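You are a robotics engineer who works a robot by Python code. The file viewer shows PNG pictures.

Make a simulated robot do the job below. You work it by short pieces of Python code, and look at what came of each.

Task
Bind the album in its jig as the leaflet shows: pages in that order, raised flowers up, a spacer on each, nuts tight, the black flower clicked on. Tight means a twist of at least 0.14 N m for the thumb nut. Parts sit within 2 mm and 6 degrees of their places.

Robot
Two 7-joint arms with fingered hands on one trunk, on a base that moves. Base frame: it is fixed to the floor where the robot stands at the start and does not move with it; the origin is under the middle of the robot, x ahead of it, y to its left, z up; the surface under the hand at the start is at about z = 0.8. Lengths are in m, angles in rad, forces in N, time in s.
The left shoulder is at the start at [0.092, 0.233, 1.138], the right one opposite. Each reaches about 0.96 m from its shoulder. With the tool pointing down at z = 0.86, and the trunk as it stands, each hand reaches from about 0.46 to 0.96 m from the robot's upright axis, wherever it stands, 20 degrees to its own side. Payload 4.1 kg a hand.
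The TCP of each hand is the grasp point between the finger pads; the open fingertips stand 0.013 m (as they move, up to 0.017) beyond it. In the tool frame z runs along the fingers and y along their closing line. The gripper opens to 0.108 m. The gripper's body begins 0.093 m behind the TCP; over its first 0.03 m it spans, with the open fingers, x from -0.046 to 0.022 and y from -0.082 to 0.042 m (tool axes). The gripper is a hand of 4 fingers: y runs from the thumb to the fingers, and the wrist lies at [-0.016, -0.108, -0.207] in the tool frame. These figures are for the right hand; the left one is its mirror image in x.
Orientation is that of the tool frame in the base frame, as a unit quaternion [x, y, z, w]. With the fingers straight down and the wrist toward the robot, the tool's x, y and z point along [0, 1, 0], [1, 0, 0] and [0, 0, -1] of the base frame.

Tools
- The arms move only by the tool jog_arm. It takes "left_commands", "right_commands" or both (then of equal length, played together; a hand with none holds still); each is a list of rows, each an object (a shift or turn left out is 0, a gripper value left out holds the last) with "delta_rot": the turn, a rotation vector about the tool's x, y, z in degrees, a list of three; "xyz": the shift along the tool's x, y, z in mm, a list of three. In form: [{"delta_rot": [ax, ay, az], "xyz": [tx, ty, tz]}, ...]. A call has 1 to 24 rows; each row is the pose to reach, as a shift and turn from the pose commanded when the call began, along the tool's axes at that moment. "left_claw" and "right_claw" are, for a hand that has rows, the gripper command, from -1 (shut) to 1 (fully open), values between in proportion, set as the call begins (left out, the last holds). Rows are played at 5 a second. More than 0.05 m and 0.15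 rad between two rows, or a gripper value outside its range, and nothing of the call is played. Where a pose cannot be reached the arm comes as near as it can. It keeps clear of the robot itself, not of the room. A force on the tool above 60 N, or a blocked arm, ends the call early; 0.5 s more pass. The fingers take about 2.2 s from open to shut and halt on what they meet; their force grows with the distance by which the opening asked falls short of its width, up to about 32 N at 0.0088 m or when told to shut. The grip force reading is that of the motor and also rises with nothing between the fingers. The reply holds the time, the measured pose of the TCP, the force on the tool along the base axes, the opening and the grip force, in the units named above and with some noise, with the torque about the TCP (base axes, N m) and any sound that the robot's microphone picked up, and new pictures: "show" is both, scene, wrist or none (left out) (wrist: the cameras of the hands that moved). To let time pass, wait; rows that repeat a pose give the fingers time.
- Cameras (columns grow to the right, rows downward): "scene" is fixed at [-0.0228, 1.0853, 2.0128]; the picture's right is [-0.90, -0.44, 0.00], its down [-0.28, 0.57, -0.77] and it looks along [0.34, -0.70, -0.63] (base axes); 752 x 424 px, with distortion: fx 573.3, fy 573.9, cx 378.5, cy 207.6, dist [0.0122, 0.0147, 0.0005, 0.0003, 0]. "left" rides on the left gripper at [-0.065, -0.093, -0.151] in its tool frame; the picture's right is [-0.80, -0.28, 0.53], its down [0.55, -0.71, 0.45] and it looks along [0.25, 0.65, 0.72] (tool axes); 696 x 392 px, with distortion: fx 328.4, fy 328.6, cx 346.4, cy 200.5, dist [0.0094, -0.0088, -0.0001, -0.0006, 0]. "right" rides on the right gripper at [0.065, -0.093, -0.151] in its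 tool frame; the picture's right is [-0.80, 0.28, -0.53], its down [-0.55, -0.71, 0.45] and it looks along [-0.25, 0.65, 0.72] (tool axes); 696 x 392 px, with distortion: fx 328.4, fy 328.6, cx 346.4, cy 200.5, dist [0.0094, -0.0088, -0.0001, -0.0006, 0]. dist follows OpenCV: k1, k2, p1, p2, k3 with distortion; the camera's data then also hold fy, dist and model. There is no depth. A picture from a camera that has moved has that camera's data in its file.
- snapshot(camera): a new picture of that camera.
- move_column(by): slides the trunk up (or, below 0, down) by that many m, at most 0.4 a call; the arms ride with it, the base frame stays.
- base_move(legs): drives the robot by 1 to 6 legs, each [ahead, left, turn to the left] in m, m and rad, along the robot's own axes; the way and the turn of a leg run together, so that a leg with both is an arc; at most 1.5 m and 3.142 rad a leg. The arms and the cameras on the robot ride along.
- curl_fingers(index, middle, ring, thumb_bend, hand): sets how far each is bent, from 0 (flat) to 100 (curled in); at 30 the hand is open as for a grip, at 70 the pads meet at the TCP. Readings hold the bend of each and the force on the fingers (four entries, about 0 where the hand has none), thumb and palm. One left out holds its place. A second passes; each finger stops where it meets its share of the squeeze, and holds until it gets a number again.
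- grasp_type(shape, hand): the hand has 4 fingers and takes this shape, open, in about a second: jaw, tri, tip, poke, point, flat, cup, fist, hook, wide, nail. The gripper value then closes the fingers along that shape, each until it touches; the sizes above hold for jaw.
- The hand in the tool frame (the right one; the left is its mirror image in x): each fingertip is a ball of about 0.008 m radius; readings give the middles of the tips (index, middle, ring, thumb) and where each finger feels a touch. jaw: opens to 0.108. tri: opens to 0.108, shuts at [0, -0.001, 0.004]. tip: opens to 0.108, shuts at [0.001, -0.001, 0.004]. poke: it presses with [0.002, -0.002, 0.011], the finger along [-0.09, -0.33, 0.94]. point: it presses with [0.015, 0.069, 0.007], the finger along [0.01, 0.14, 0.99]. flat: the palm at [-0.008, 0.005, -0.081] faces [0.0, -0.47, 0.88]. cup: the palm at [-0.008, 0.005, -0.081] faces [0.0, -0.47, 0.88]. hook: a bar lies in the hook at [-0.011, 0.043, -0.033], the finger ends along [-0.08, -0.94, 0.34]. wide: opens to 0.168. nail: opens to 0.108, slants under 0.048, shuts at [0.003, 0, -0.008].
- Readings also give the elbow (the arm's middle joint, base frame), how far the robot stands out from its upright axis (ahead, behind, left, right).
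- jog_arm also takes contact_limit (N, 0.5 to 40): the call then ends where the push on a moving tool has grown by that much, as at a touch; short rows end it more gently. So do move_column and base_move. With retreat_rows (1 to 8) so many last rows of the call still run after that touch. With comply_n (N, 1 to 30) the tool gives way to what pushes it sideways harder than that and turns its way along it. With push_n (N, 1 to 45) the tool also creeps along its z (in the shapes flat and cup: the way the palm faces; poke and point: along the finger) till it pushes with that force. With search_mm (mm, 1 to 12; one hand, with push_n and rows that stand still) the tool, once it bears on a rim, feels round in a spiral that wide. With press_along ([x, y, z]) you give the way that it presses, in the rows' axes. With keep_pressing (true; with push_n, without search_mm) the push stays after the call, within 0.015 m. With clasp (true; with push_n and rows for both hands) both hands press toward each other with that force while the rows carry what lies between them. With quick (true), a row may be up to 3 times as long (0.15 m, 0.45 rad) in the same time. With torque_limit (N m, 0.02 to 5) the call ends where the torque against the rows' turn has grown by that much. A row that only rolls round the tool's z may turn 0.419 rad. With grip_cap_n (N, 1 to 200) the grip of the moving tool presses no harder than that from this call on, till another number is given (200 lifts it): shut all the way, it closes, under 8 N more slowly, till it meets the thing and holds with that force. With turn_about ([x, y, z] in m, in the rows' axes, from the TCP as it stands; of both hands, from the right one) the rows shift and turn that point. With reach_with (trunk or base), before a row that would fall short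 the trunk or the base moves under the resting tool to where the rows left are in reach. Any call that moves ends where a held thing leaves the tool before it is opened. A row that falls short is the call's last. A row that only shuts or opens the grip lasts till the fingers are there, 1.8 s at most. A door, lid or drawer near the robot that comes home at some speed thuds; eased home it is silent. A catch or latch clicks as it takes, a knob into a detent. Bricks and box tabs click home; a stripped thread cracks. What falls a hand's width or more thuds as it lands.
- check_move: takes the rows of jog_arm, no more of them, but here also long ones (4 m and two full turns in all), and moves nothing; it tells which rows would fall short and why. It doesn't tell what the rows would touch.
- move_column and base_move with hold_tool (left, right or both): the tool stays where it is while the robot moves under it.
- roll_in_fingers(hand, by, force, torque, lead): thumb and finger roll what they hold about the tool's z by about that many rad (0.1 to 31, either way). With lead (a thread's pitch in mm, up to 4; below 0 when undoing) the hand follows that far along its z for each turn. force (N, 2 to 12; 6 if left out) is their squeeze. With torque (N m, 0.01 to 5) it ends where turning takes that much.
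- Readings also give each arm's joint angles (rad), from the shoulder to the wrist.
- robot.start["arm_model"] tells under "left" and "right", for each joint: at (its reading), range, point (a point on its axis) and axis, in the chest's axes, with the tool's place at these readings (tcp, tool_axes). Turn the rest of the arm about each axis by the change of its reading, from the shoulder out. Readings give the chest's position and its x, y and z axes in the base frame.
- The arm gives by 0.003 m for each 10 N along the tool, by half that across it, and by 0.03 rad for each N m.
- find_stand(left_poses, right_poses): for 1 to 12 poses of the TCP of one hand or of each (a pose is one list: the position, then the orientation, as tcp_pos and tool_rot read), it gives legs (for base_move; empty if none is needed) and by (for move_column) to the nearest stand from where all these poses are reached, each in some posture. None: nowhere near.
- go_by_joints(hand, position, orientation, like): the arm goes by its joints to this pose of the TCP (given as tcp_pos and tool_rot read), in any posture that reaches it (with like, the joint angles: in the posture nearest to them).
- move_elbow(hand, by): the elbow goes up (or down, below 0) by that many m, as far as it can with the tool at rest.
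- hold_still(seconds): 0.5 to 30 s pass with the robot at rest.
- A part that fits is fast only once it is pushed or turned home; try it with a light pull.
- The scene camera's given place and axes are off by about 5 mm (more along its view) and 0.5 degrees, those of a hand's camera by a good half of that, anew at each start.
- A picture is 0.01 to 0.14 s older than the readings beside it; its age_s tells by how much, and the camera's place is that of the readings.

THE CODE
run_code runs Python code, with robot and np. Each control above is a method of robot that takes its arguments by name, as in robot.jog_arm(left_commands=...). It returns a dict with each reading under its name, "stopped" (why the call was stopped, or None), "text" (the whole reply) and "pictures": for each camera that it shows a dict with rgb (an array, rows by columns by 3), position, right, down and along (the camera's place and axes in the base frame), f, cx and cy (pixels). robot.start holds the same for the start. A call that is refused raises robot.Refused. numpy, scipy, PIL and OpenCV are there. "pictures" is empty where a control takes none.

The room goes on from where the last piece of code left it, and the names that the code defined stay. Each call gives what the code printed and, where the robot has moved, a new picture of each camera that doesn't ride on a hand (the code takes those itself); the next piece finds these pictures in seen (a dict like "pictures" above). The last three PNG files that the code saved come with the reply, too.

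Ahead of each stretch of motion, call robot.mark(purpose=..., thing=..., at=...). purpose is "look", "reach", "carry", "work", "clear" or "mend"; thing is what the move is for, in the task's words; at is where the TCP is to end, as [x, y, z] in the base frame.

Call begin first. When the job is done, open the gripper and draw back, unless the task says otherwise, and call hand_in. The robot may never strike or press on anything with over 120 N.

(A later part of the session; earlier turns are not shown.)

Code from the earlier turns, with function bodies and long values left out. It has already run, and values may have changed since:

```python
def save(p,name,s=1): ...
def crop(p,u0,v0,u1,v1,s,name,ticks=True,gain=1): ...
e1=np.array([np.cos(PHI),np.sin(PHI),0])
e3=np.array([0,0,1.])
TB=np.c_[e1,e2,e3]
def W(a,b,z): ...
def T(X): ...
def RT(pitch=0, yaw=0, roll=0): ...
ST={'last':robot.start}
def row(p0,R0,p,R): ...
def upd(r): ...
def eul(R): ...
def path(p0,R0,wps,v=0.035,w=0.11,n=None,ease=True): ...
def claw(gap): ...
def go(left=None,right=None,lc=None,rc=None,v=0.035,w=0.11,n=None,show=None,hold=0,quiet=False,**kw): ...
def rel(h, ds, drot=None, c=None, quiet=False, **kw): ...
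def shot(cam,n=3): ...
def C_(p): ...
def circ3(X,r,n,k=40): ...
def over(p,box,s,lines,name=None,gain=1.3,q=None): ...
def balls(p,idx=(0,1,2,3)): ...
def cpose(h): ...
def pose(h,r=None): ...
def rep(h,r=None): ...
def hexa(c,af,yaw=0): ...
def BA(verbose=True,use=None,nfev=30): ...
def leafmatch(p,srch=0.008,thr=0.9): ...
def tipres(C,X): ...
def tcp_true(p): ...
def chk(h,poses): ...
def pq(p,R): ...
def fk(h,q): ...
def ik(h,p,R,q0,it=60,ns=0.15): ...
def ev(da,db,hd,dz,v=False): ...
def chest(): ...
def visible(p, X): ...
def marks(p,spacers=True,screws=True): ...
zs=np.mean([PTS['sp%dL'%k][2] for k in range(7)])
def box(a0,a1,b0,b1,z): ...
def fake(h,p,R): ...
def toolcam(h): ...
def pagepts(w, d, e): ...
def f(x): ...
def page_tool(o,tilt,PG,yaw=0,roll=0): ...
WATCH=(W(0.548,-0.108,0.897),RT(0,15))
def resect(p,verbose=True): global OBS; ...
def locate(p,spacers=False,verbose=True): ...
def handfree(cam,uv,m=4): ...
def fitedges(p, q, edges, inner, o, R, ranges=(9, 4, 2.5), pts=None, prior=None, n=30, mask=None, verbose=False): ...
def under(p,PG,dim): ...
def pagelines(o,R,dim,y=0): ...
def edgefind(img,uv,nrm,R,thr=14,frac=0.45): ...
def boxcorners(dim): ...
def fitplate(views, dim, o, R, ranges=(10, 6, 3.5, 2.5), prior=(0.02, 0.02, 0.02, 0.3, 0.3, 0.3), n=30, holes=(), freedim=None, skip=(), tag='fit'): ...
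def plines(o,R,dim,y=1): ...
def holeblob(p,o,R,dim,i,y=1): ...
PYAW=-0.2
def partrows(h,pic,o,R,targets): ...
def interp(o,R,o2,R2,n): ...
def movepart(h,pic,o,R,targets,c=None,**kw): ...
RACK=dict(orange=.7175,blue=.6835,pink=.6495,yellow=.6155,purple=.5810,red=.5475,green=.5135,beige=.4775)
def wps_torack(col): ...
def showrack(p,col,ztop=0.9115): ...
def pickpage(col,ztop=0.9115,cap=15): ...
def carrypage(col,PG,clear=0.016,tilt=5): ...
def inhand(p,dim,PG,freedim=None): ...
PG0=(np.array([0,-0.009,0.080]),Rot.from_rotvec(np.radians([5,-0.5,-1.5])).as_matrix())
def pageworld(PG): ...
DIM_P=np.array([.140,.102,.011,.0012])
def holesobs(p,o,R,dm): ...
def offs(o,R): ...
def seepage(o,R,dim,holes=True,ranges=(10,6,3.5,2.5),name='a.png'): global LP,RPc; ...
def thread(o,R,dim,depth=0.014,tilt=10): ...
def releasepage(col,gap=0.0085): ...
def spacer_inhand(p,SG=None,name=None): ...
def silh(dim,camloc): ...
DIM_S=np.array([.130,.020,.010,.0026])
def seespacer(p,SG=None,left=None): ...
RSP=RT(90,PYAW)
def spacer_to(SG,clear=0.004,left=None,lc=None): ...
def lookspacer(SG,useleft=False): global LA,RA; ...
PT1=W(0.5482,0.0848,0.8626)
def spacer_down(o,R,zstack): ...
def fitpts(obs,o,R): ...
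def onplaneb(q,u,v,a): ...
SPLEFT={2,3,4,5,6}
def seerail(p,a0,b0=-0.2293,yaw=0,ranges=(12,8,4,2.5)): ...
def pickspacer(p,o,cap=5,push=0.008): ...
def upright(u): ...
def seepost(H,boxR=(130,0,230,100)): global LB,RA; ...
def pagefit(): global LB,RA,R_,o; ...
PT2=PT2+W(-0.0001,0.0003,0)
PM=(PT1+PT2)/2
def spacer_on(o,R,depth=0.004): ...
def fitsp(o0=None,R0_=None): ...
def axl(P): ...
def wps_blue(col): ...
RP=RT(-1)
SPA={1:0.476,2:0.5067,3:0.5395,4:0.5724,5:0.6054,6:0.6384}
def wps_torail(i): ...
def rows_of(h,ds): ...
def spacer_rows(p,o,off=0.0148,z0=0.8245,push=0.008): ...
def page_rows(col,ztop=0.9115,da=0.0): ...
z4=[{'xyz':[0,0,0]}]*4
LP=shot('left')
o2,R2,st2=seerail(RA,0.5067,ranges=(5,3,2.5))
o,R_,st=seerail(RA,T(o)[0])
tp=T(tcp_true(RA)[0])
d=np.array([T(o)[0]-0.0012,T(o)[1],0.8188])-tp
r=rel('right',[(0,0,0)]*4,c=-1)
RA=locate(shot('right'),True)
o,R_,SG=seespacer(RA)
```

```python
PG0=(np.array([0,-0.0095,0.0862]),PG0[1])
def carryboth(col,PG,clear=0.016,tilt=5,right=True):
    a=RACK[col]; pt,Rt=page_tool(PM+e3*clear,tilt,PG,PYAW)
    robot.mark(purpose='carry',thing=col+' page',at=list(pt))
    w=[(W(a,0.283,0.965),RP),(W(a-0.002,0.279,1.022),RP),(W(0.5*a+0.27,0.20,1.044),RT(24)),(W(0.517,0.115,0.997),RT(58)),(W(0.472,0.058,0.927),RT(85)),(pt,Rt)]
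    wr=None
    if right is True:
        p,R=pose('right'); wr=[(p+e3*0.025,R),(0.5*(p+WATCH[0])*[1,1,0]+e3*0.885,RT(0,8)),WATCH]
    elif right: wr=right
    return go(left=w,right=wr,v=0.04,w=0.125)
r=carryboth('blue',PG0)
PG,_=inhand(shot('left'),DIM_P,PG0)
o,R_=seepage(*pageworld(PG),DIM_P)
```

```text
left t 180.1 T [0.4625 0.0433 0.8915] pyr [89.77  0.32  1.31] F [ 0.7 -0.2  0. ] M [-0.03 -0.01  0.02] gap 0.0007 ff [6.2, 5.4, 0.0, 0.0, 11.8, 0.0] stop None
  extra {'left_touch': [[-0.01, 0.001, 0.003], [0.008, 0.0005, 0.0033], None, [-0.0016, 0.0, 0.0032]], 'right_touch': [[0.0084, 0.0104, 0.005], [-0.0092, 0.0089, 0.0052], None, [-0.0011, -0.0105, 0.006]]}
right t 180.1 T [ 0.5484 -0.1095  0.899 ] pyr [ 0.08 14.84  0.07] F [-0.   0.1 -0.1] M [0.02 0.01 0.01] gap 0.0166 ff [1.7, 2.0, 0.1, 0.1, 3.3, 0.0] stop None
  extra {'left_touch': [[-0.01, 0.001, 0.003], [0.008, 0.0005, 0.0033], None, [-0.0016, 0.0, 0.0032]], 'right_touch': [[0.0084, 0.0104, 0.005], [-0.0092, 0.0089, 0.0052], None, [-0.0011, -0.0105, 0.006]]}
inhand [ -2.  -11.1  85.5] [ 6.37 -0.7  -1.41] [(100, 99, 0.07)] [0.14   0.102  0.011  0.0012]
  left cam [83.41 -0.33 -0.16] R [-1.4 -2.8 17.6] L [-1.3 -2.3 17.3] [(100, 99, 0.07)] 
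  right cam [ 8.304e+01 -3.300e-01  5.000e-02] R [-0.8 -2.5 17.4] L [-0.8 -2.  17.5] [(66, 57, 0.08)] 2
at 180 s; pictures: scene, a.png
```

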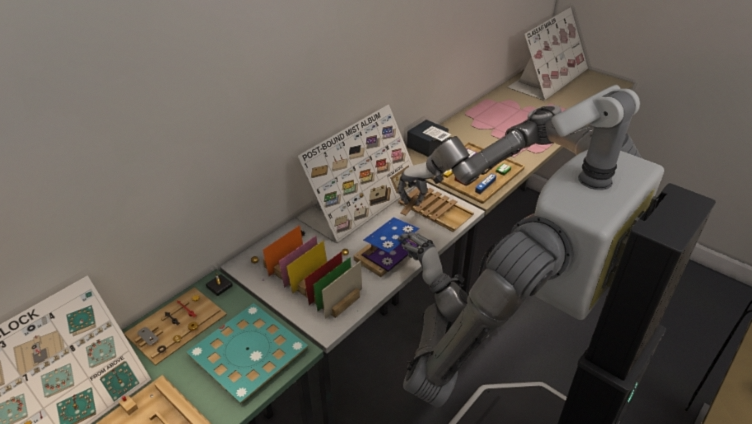

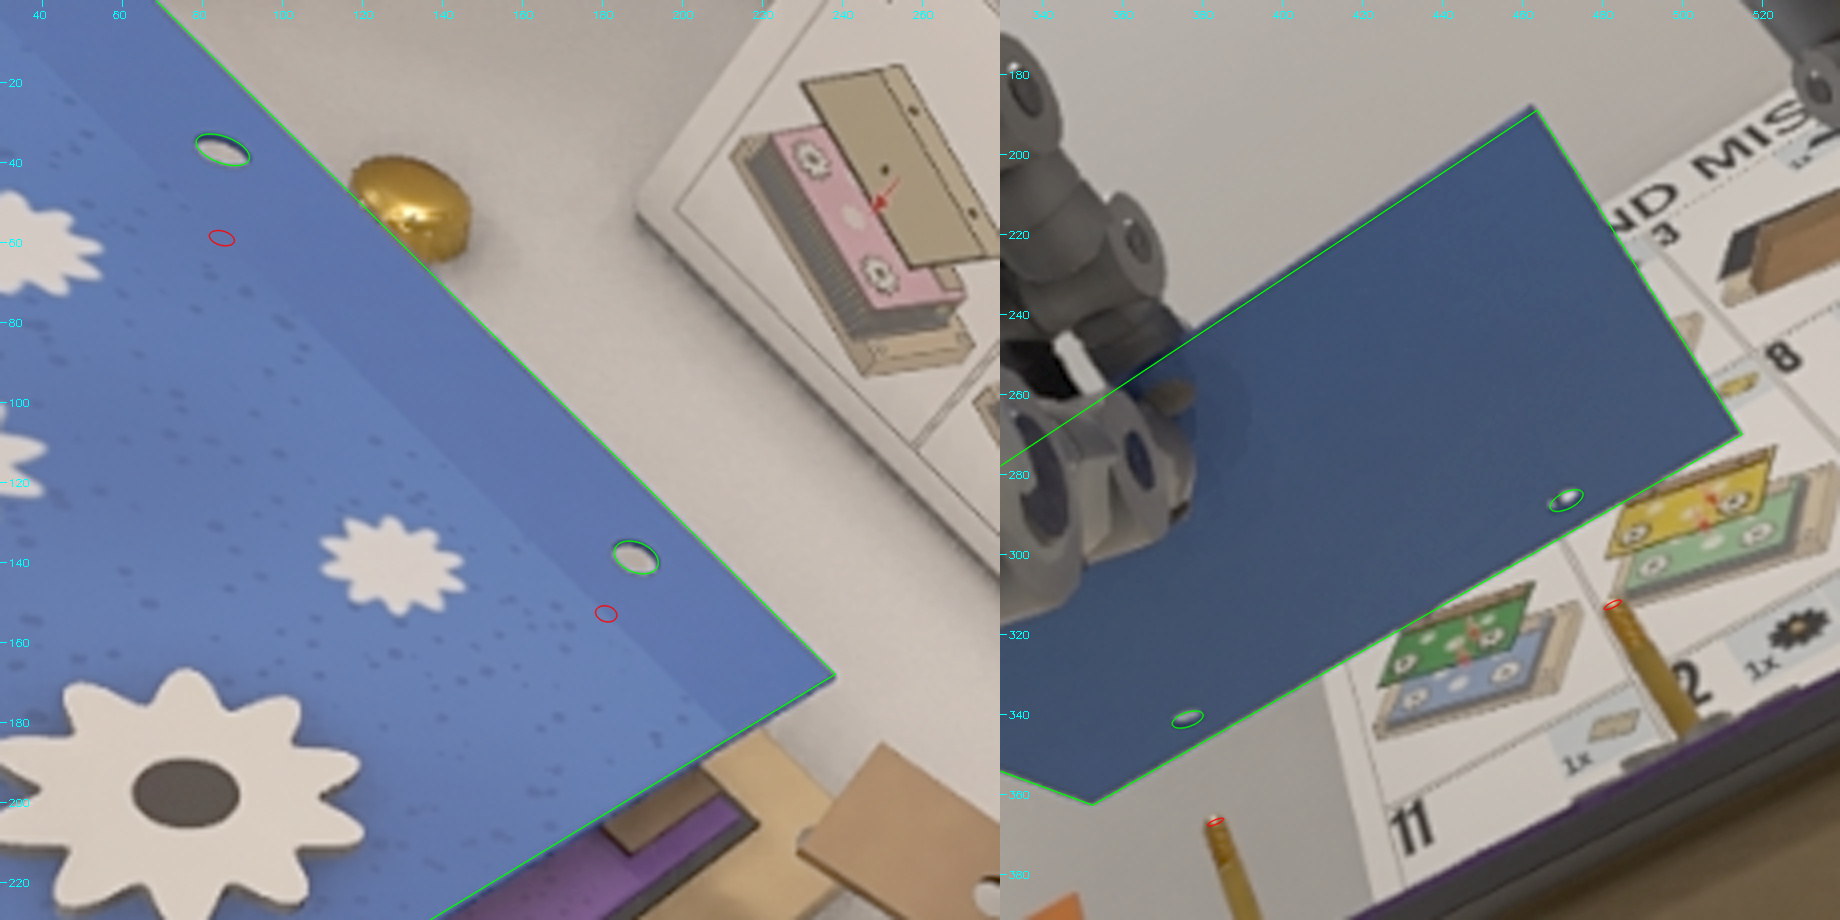

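```python
r=movepart('left',LP,o,R_,interp(o,R_,PM+e3*0.002,RT(85,PYAW),3))
o,R_=seepage(PM+e3*0.002,RT(85,PYAW),DIM_P)
```

```text
left t 181.2 T [0.4627 0.0445 0.8715] pyr [91.37  0.45  1.35] F [ 0.1 -0.2  0.1] M [0.02 0.03 0.  ] gap 0.0002 ff [6.4, 5.6, 0.0, 0.0, 12.1, 0.0] stop None
  extra {'left_touch': [[-0.0107, 0.0011, 0.0028], [0.0093, -0.0002, 0.0031], None, [-0.0002, -0.0016, 0.0026]], 'right_touch': [[0.0085, 0.0104, 0.0051], [-0.0099, 0.0086, 0.0053], None, [-0.0008, -0.0111, 0.0057]]}
  left cam [85.53 -0.64 -1.21] R [ 0.  -1.8  2.1] L [ 0.5 -1.3  0.4] [(102, 98, 0.09)] 
  right cam [85.   -0.68 -0.92] R [ 1.1 -1.3  1.9] L [ 1.7 -0.8  0.6] [(77, 71, 0.08)] 2
at 181 s; pictures: scene, a.png
```

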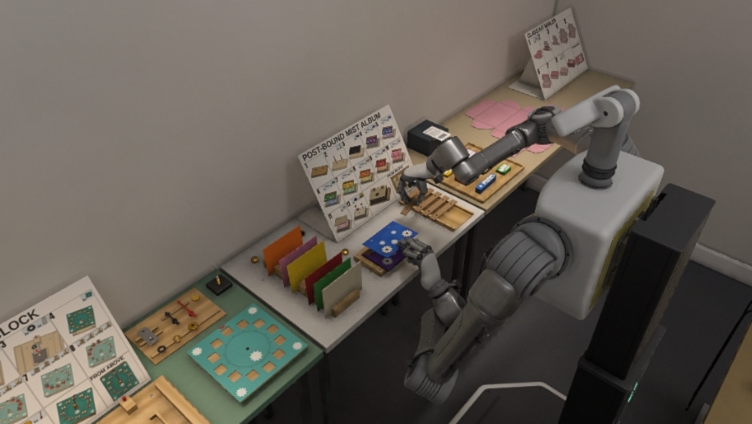

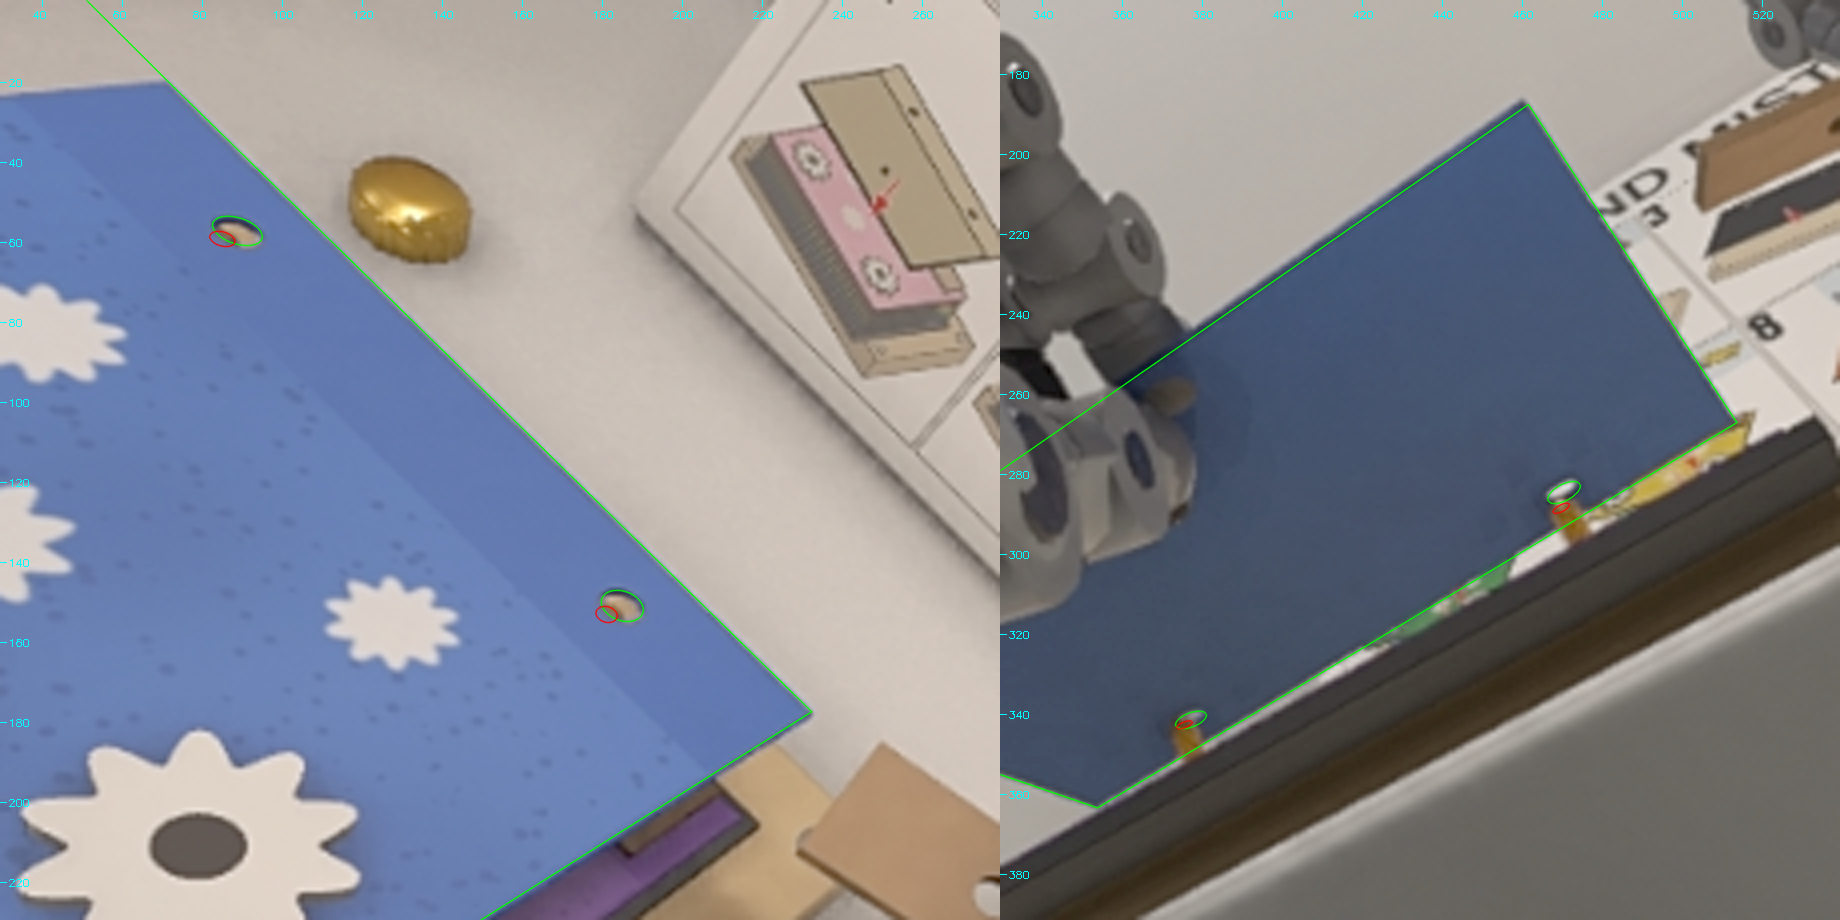

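```python
PT1=PT1+W(0,0.0002,0); PT2=PT2+W(0.0002,0.0002,0); PM=(PT1+PT2)/2
def thread(o,R,dim,depth=0.014,tilt=10,lim=5):
    t0=90-eul(R)[0]
    o0,R0_=PM+e3*min(0.0012,o[2]-PM[2]),RT(90-t0,PYAW); o1,R1=PM-e3*0.003,RT(90-t0-0.5,PYAW); o2,R2=PM-e3*depth,RT(90-tilt,PYAW)
    r=movepart('left',LP,o,R,[(o0,R0_),(o0-e3*0.001,R0_),(o1,R1)]+interp(o1,R1,o2,R2,3),contact_limit=lim)
    return seepage(o2,R2,dim,holes=False)
o,R_=thread(o,R_,DIM_P)
```

```text
left t 182.9 T [0.4652 0.047  0.8641] pyr [86.37  0.69  2.66] F [-0.5  0.4  0.2] M [ 0.    0.   -0.02] gap 0.0001 ff [6.9, 5.1, 0.1, 0.0, 11.9, 0.1] stop None
  extra {'left_touch': [[-0.01, 0.0012, 0.0031], [0.01, -0.0004, 0.0035], None, [-0.0015, -0.0011, 0.0021]], 'right_touch': [[0.009, 0.0104, 0.0047], [-0.0093, 0.0089, 0.0049], None, [-0.001, -0.011, 0.0057]]}
  left cam [84.15 -0.28 -2.23] R [ 1.8  0.5 -6.5] L [ 2.   0.9 -9.6] [(79, 71, 0.11)] 
  right cam [83.58 -0.27 -1.53] R [ 0.9  1.  -7.5] L [ 1.1  1.5 -9.7] [(77, 74, 0.07)] 0
at 183 s; pictures: scene, a.png
```

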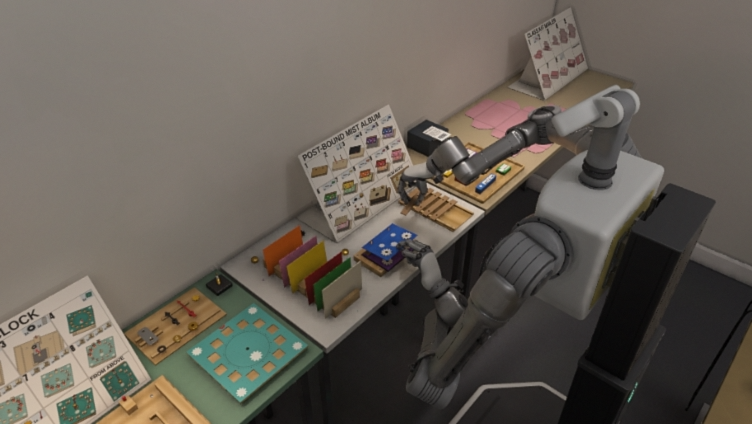

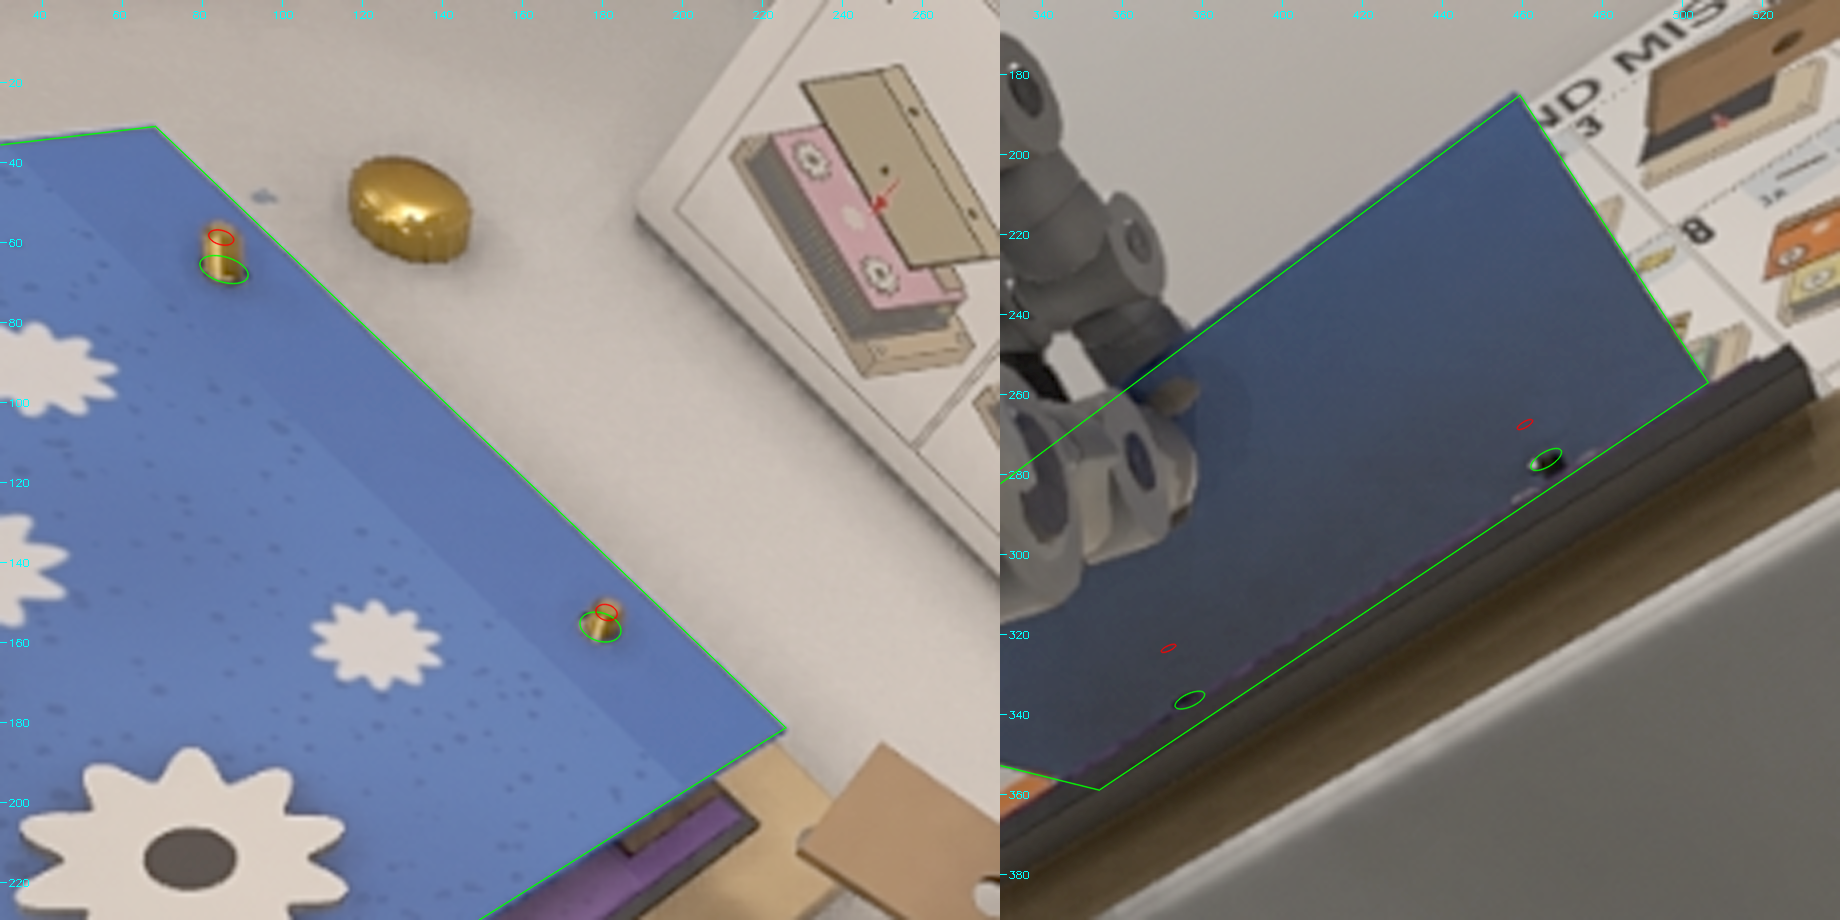

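```python
r=rel('left',[(-0.0013,-0.0012,0),(-0.0013,-0.0012,-0.001)])
o,R_=seepage(o-e3*0.002,R_,DIM_P,holes=False)
```

```text
left t 183.8 T [0.4634 0.0446 0.8634] pyr [86.43  0.66  2.72] F [ 0.4  0.3 -0.4] M [0.03 0.01 0.  ] gap 0.0007 ff [6.6, 5.4, 0.0, 0.0, 12.2, 0.1] stop None
  extra {'left_touch': [[-0.0101, 0.0015, 0.0031], [0.0098, 0.0003, 0.003], None, [-0.0008, -0.0014, 0.0028]], 'right_touch': [[0.0092, 0.0092, 0.0062], [-0.0092, 0.0093, 0.0053], None, [-0.0015, -0.0111, 0.0053]]}
  left cam [ 8.111e+01  7.000e-02 -1.500e+00] R [ -0.8  -1.1 -12.1] L [ -1.1  -0.6 -14.2] [(65, 64, 0.07)] 
  right cam [80.64  0.25 -1.16] R [ -0.7  -0.6 -12.2] L [ -1.3  -0.1 -13.8] [(77, 73, 0.06)] 0
at 184 s; pictures: scene, a.png
```

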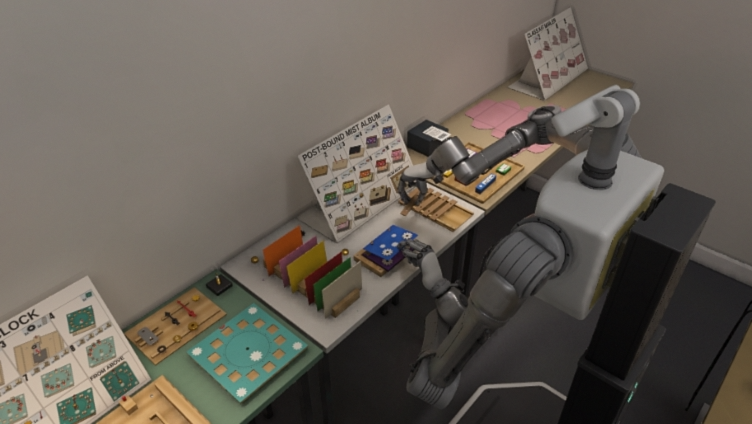

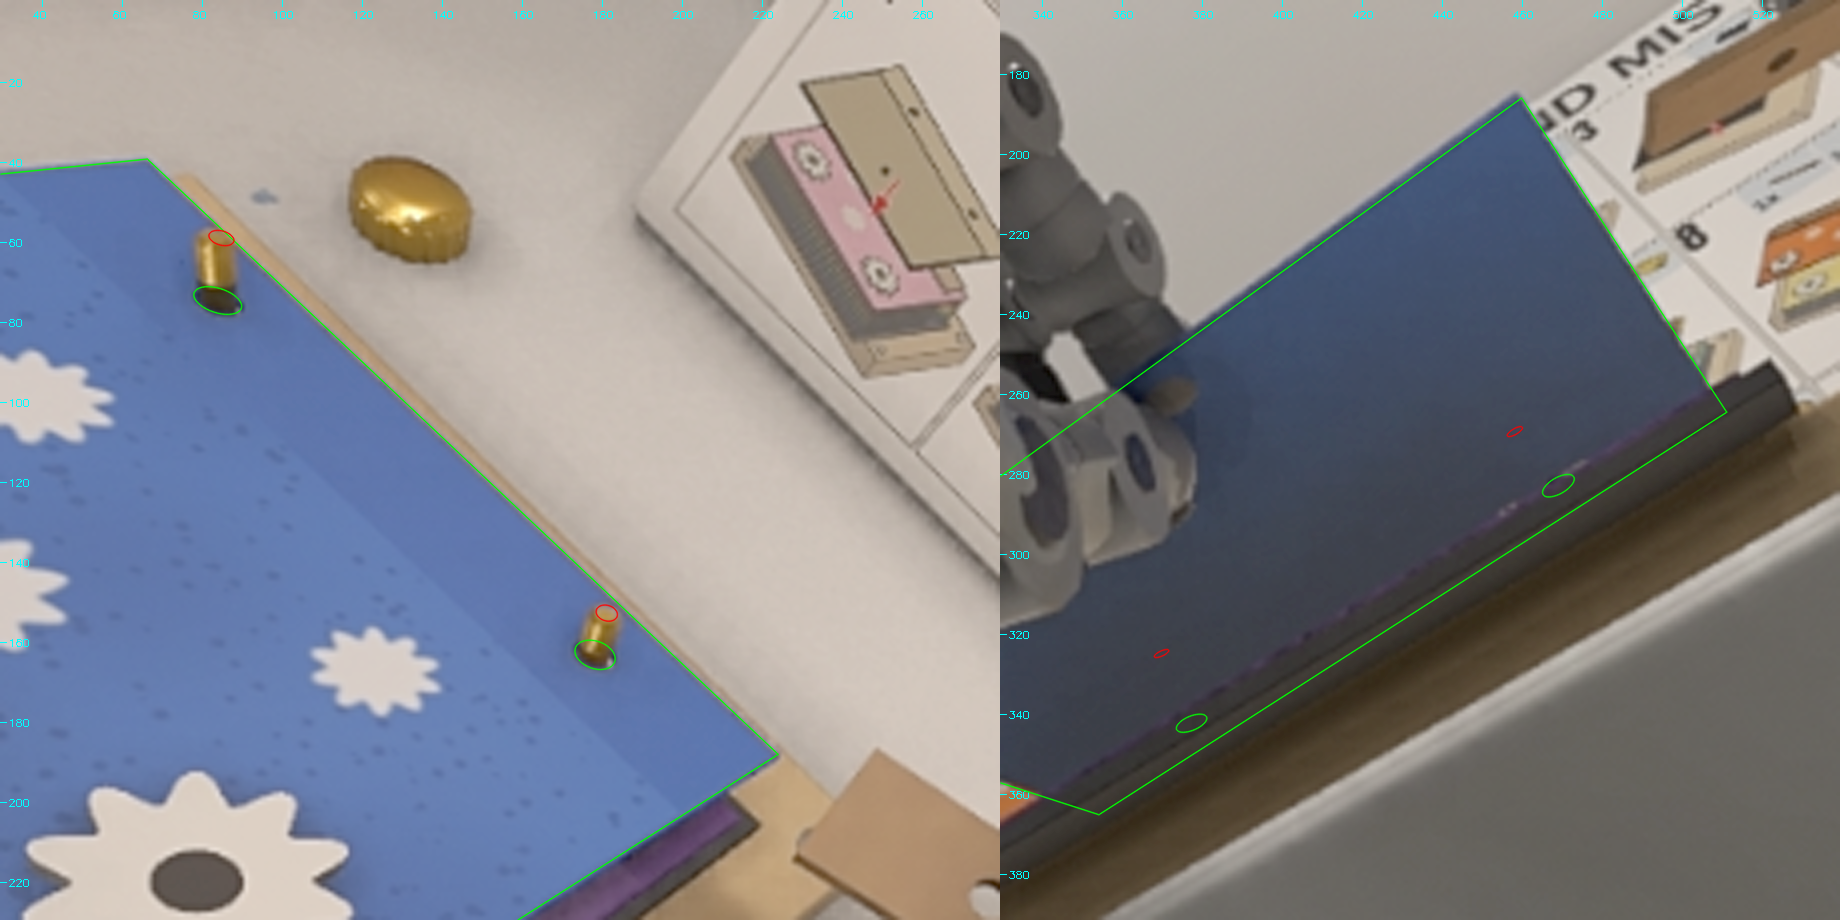

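```python
r=releasepage('blue')
def seestack(dim,zb,name='a.png'):
    global RA
    RA=locate(shot('right'),verbose=False)
    o,R,dm,st=fitplate([(RA,C_(RA),None)],dim,PM*[1,1,0]+e3*zb,RSP,ranges=(3.5,2.5),prior=(.002,.001,.002,.02,.02,.02))
    print('lies',T(o).round(4),eul(R),st)
    over(RA,(0,0,400,300),3,plines(o,R,dim)+[(circ3(PT1,.0015,e3),(255,0,0)),(circ3(PT2,.0015,e3),(255,0,0))],name); return o,R
ZST=0.8236+0.0026
seestack(DIM_P,ZST)
o,R_,SG=seespacer(RA,SG)
```

```text
left t 186.5 T [0.4192 0.0556 0.8944] pyr [86.23  0.57  2.75] F [ 0.4 -0.4  0.9] M [0.04 0.01 0.01] gap 0.0075 ff [0.0, 0.1, 0.0, 0.0, 0.0, 0.0] stop None
  extra {'right_touch': [[0.0101, 0.0098, 0.0043], [-0.0095, 0.0095, 0.0046], None, [-0.0004, -0.0111, 0.006]]}
lies [0.5482 0.0457 0.8278] [ 8.97e+01 -2.00e-02  4.20e-01] [(78, 78, 0.06)]
spacer in hand [ 1.  -2.   6.4] [-4.47 -2.39 -0.31] [(100, 91, 0.08)] 1 | world [ 9.463e+01  1.232e+01 -2.000e-02] R [   8.1 -152.9   30.4] L [  -9.2 -154.2   30.4]
at 187 s; pictures: scene, a.png
```

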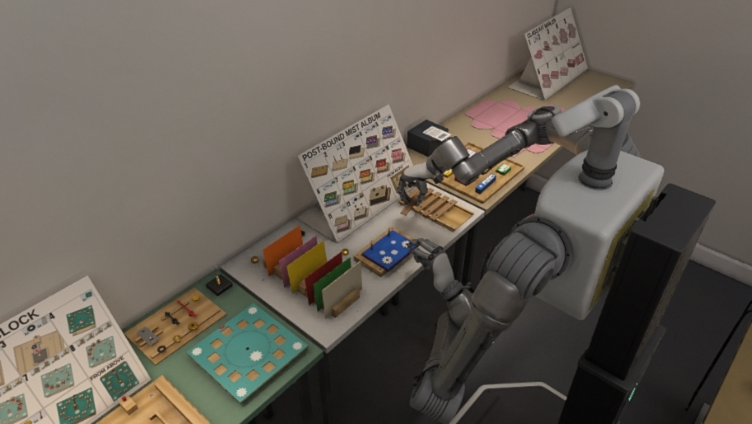

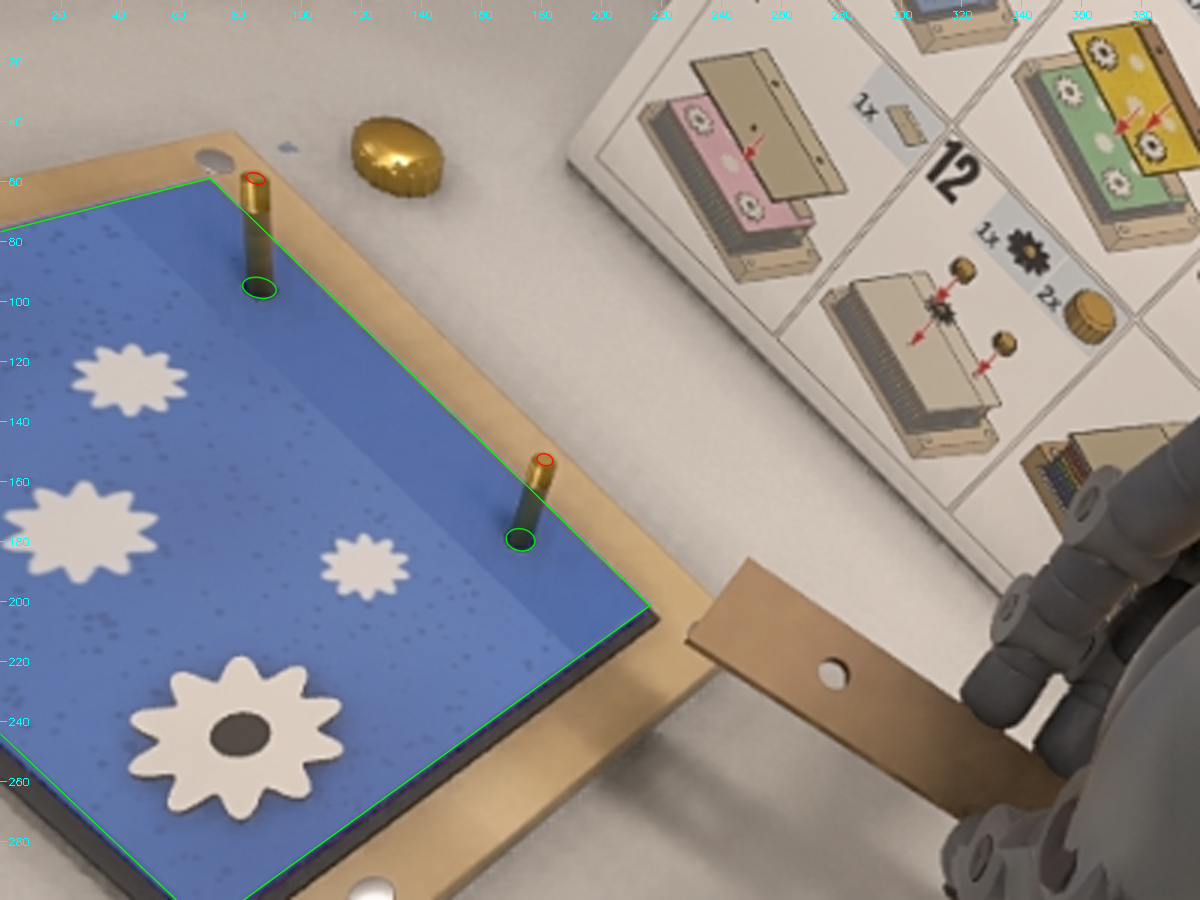

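```python
r=spacer_to(SG,0.004)
o,R_,SG=lookspacer(SG,True)
```

```text
right t 189.2 T [0.5505 0.0466 0.8715] pyr [-4.33  2.5   0.44] F [-0.9  0.1  0.4] M [-0.04 -0.04 -0.03] gap 0.0169 ff [1.6, 2.2, 0.0, 0.1, 3.1, 0.0] stop None
  extra {'right_touch': [[0.0095, 0.01, 0.0051], [-0.0082, 0.0093, 0.0052], None, [0.0003, -0.0109, 0.0063]]}
resect right 12 rms 0.13 [ 3.  -1.5  0.7] [-0.    0.01 -0.1 ]
spacer in hand [ 1.  -1.3  7.7] [-5.22 -2.13  0.17] [(100, 98, 0.11), (199, 164, 0.15)] 1 | world [90.89  0.3   0.62] R [3.7 0.7 1.5] L [3.1 1.2 2.4]
at 189 s; pictures: scene, a.png
```

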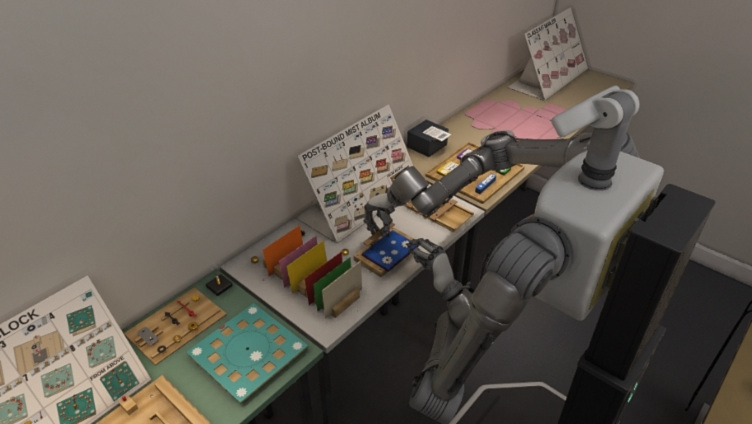

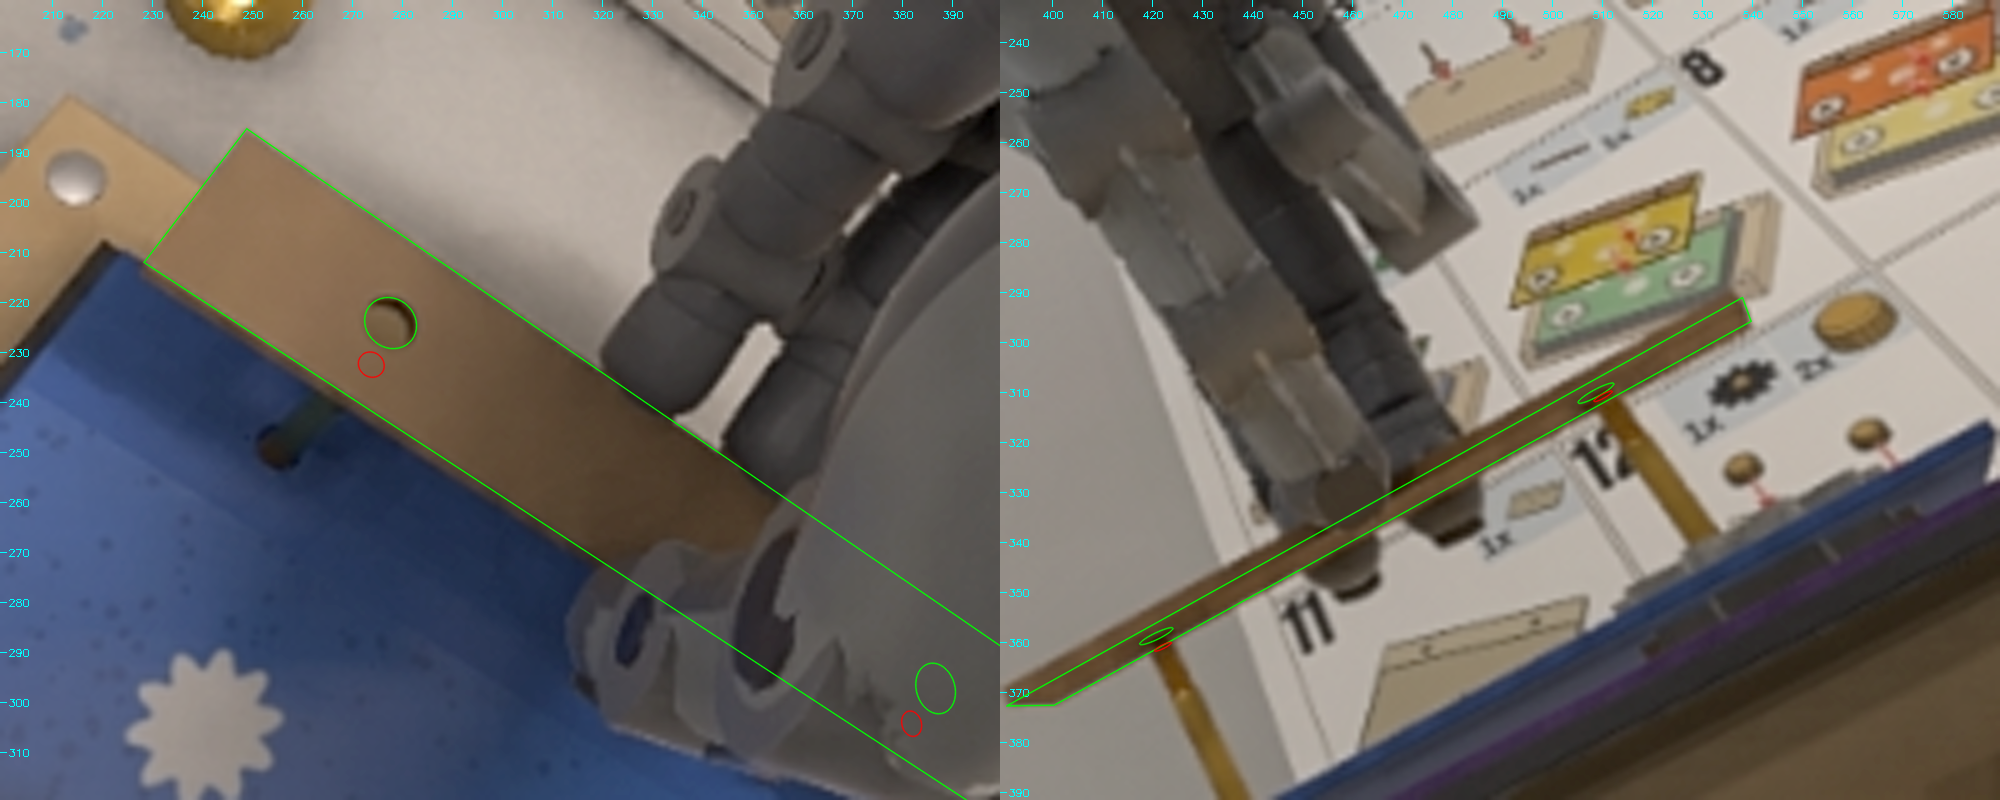

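```python
def spacer_on(o,R,depth=0.003):
    z0=max(0.0018,min(0.003,o[2]-PM[2]))
    tg=[(PM+e3*z0,RSP),(PM+e3*0.0012,RSP),(PM-e3*0.001,RSP),(PM-e3*depth,RSP)]
    return movepart('right',RA,o,R,tg,contact_limit=2)
r=spacer_on(o,R_)
o,R_,SG=lookspacer(SG,True)
```

```text
right t 190.5 T [0.5503 0.0464 0.8658] pyr [-5.5   1.91 -0.4 ] F [-0.5  0.7  0.7] M [-0.01  0.02  0.03] gap 0.015 ff [0.0, 0.0, 0.0, 0.0, 0.0, 0.0] stop None
resect right 13 rms 0.11 [ 0.4 -1.6  0.6] [ 0.01  0.01 -0.04]
spacer in hand [ 0.3 -4.3  7.1] [ 3.2 -1.4  0.7] [(44, 44, 0.06), (36, 16, 0.85)] 0 | world [81.32  0.4   0.14] R [-2.  -0.6 -2.8] L [-2.7 -0.1 -2.6]
at 191 s; pictures: scene, a.png
```

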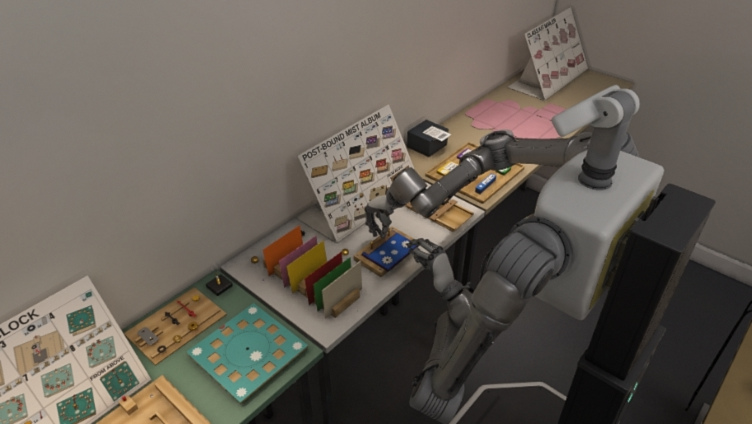

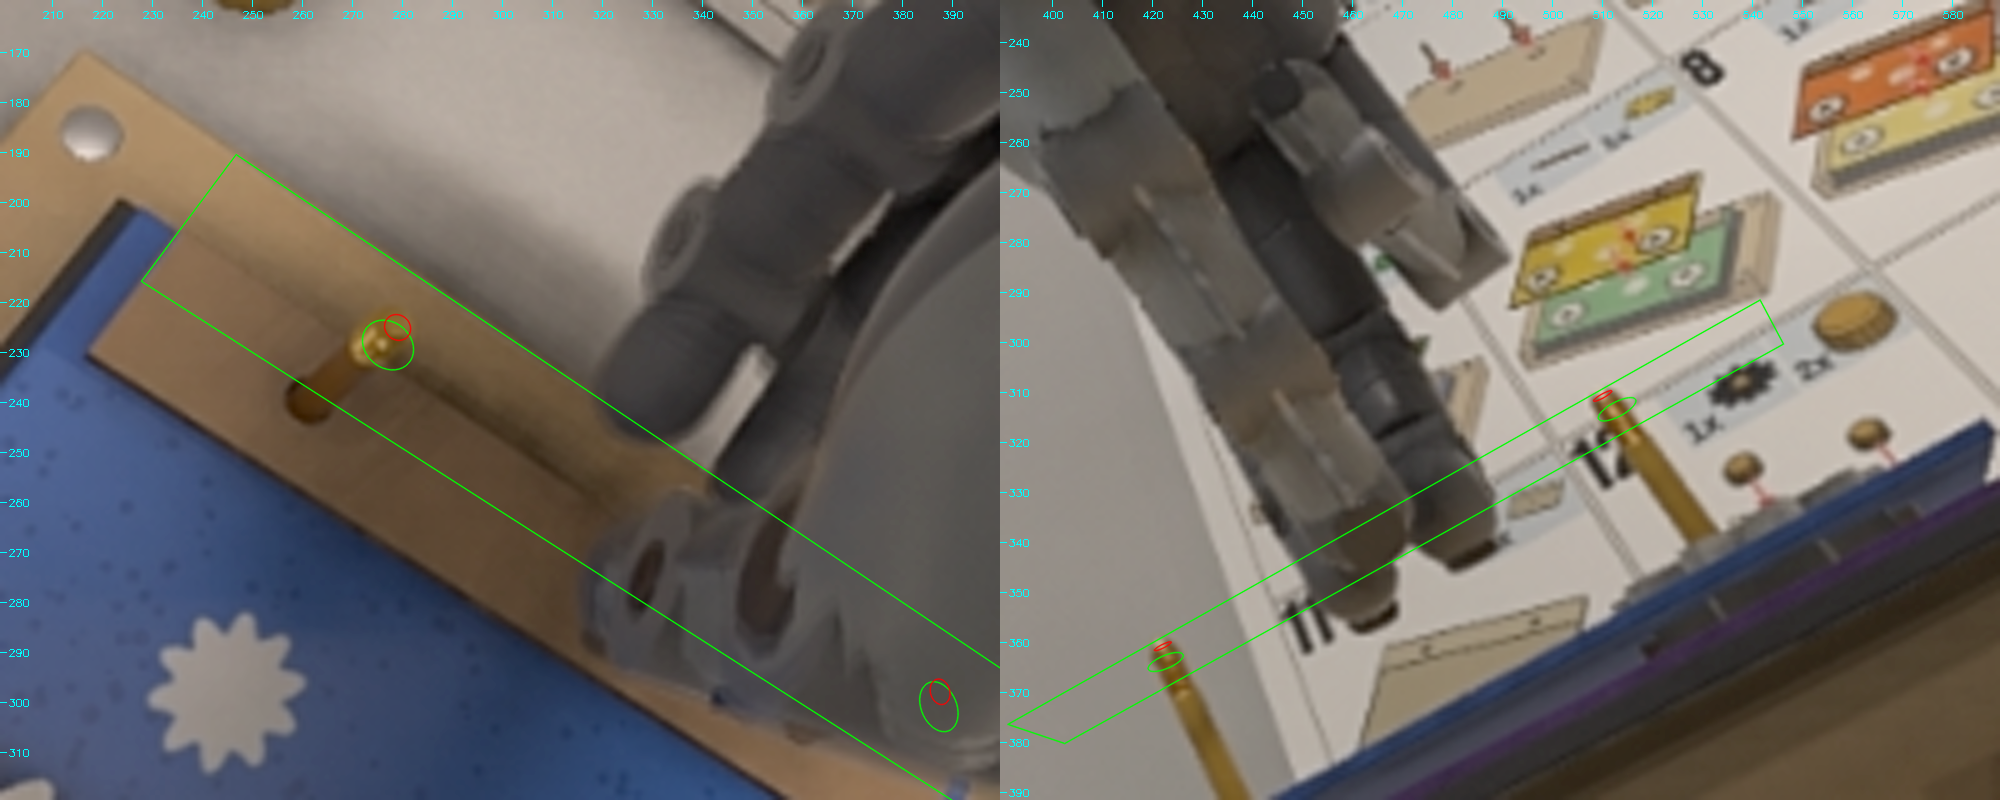

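```python
SPH=np.array([[0,0.015,-0.005,.018],[0,-0.015,-0.005,.018],[-0.01,0.03,-0.045,.036],[0,-0.03,-0.05,.028],[-0.012,-0.02,-0.11,.055],[0.065,-0.093,-0.151,.035],[-0.014,-0.065,-0.16,.05],[-0.016,-0.108,-0.207,.06]])
def sph(h,p,R):
    c=SPH[:,:3]*([-1,1,1] if h=='left' else [1,1,1]); return c@R.T+p,SPH[:,3]
def boxd(c,lo,hi): t=T(c); return np.linalg.norm(np.maximum(0,np.maximum(np.array(lo)-t,t-np.array(hi))),axis=1)
def clearance(left,right,v=0.04,w=0.125):
    P={h:pose(h) for h in('left','right')}; hs={'left':left or [P['left']],'right':right or [P['right']]}
    n=max(len(path(*P[h],hs[h],v,w)) for h in hs); pl={h:path(*P[h],hs[h],v,w,n) for h in hs}; out=[]
    for i in range(n):
        cl,rl=sph('left',*pl['left'][i]); cr,rr=sph('right',*pl['right'][i])
        dh=(np.linalg.norm(cl[:,None]-cr[None],axis=2)-rl[:,None]-rr[None]).min()
        drack=(boxd(cl,(0.475,0.208,0.8),(0.72,0.358,0.917))-rl).min()
        dj=min((boxd(c,(0.54,0,0.8),(0.555,0.09,0.863))-r_).min() for c,r_ in((cl,rl),(cr,rr)))
        dt=(boxd(cl,(0.41,-0.3,0.7),(0.85,0.45,0.803))-rl).min()
        out.append([dh,drack,dj,dt])
    print(n,'rows; hands/rack/posts/table mm'); print((np.array(out).T*1000).round().astype(int))
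def wps_torack(col,ztop=0.9115):
    a=RACK[col]
    return [(W(0.445,0.092,0.94),RT(74)),(W(0.5*a+0.25,0.175,0.99),RT(42)),(W(max(a-0.012,min(a+0.005,0.515)),0.265,0.985),RT(8)),(W(a,0.283,ztop+0.0255),RP)]
SPA[2]=0.5061
def wps_torail(i):
    a=SPA[i]-0.006
    return [(W(0.547,0.025,0.889),RT(0.5)),(W(0.5*(a+0.547),-0.10,0.885),RT(0.5)),(W(a,-0.205,0.855),RT(0.5)),(W(a,-0.2285,0.837),RT(0.5))]
clearance(wps_torack('green'),wps_torail(2))
```

```text
14 rows; hands/rack/posts/table mm
[[ 49  10  -1  22  54  77  96 127 163 203 245 286 315 325]
 [126 108  92  77  67  62  56  52  52  53  53  53  23   7]
 [  2  14  13  20  36  56  77  99 120 141 160 179 194 191]
 [ 64  89 110 131 148 158 163 164 166 167 167 167 137 121]]
at 191 s; pictures: none, as the robot has not moved
```

```python
def plan2(left,right,v=0.04,w=0.125,lagl=0,lagr=0,endl=0,endr=0):
    P={h:pose(h) for h in('left','right')}; hs={'left':left,'right':right}; lag={'left':lagl,'right':lagr}; end={'left':endl,'right':endr}
    n=max(len(path(*P[h],hs[h],v,w))+lag[h]+end[h] for h in hs); pl={}
    for h in hs:
        q=path(*P[h],hs[h],v,w,n-lag[h]-end[h]); pl[h]=[P[h]]*lag[h]+q+[q[-1]]*end[h]
    return P,pl,n
def clear2(P,pl,n):
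    out=[]
    for i in range(n):
        cl,rl=sph('left',*pl['left'][i]); cr,rr=sph('right',*pl['right'][i])
        out.append([(np.linalg.norm(cl[:,None]-cr[None],axis=2)-rl[:,None]-rr[None]).min(),(boxd(cl,(0.475,0.208,0.8),(0.72,0.358,0.917))-rl).min(),min((boxd(c,(0.54,0,0.8),(0.555,0.09,0.863))-r_).min() for c,r_ in((cl,rl),(cr,rr)))])
    print((np.array(out).T*1000).round().astype(int)); return np.array(out)
def run2(P,pl,n,lc=None,rc=None,**kw):
    assert n<=24
    a={h+'_commands':[row(*P[h],p,R) for p,R in pl[h]] for h in pl}
    if lc is not None: a['left_claw']=lc
    if rc is not None: a['right_claw']=rc
    r=upd(robot.jog_arm(**a,**kw)); rep('left'); rep('right'); return r
def reachboth(col,i,ztop=0.9115):
    global LP,RA,o,R_
    pp=plan2(wps_torack(col,ztop),wps_torail(i),lagl=2,endr=2); c=clear2(*pp); assert c[:,0].min()>0.02
    robot.mark(purpose='reach',thing=col+' page and spacer',at=list(W(RACK[col],0.283,ztop-0.005)))
    SPLEFT.discard(i)
    r=run2(*pp,lc=claw(0.008),rc=claw(0.025))
    LP=shot('left'); showrack(LP,col,ztop)
    RA=locate(shot('right'),True); o,R_,st=seerail(RA,SPA[i]); print(T(o).round(4),eul(R_),st,T(tcp_true(RA)[0]).round(4))
    over(RA,(0,0,420,340),3,plines(o,R_,DIM_S),'b.png')
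reachboth('green',2)
crop(LP,400,100,696,392,3,'c.png',gain=1.3)
```

```text
[[ 65  65  41  21  34  67  94 105 130 165 205 248 290 319 324 325]
 [139 139 126 108  92  77  67  62  56  52  52  53  53  53  23   7]
 [  2  14  13  20  36  56  77  99 120 141 160 176 189 200 194 191]]
left t 194.8 T [0.5118 0.2793 0.935 ] pyr [-1.2   0.3  -0.03] F [0.1 0.3 0.1] M [ 0.02 -0.    0.03] gap 0.0079 ff [0.0, 0.1, 0.1, 0.0, 0.1, 0.2] stop None
right t 194.8 T [ 0.4951 -0.2317  0.8366] pyr [ 0.52  0.15 -0.03] F [-0.5 -0.4 -0.9] M [-0.01  0.01  0.  ] gap 0.023 ff [0.0, 0.0, 0.0, 0.0, 0.0, 0.1] stop None
resect right 11 rms 0.12 [ 1.9 -0.4  0.5] [-0.01  0.01 -0.02]
[ 0.5071 -0.2294  0.8132] [ 8.998e+01 -2.100e-01 -6.000e-02] [(108, 105, 0.08)] [ 0.497  -0.232   0.8371]
at 195 s; pictures: scene, a.png, b.png, c.png
```

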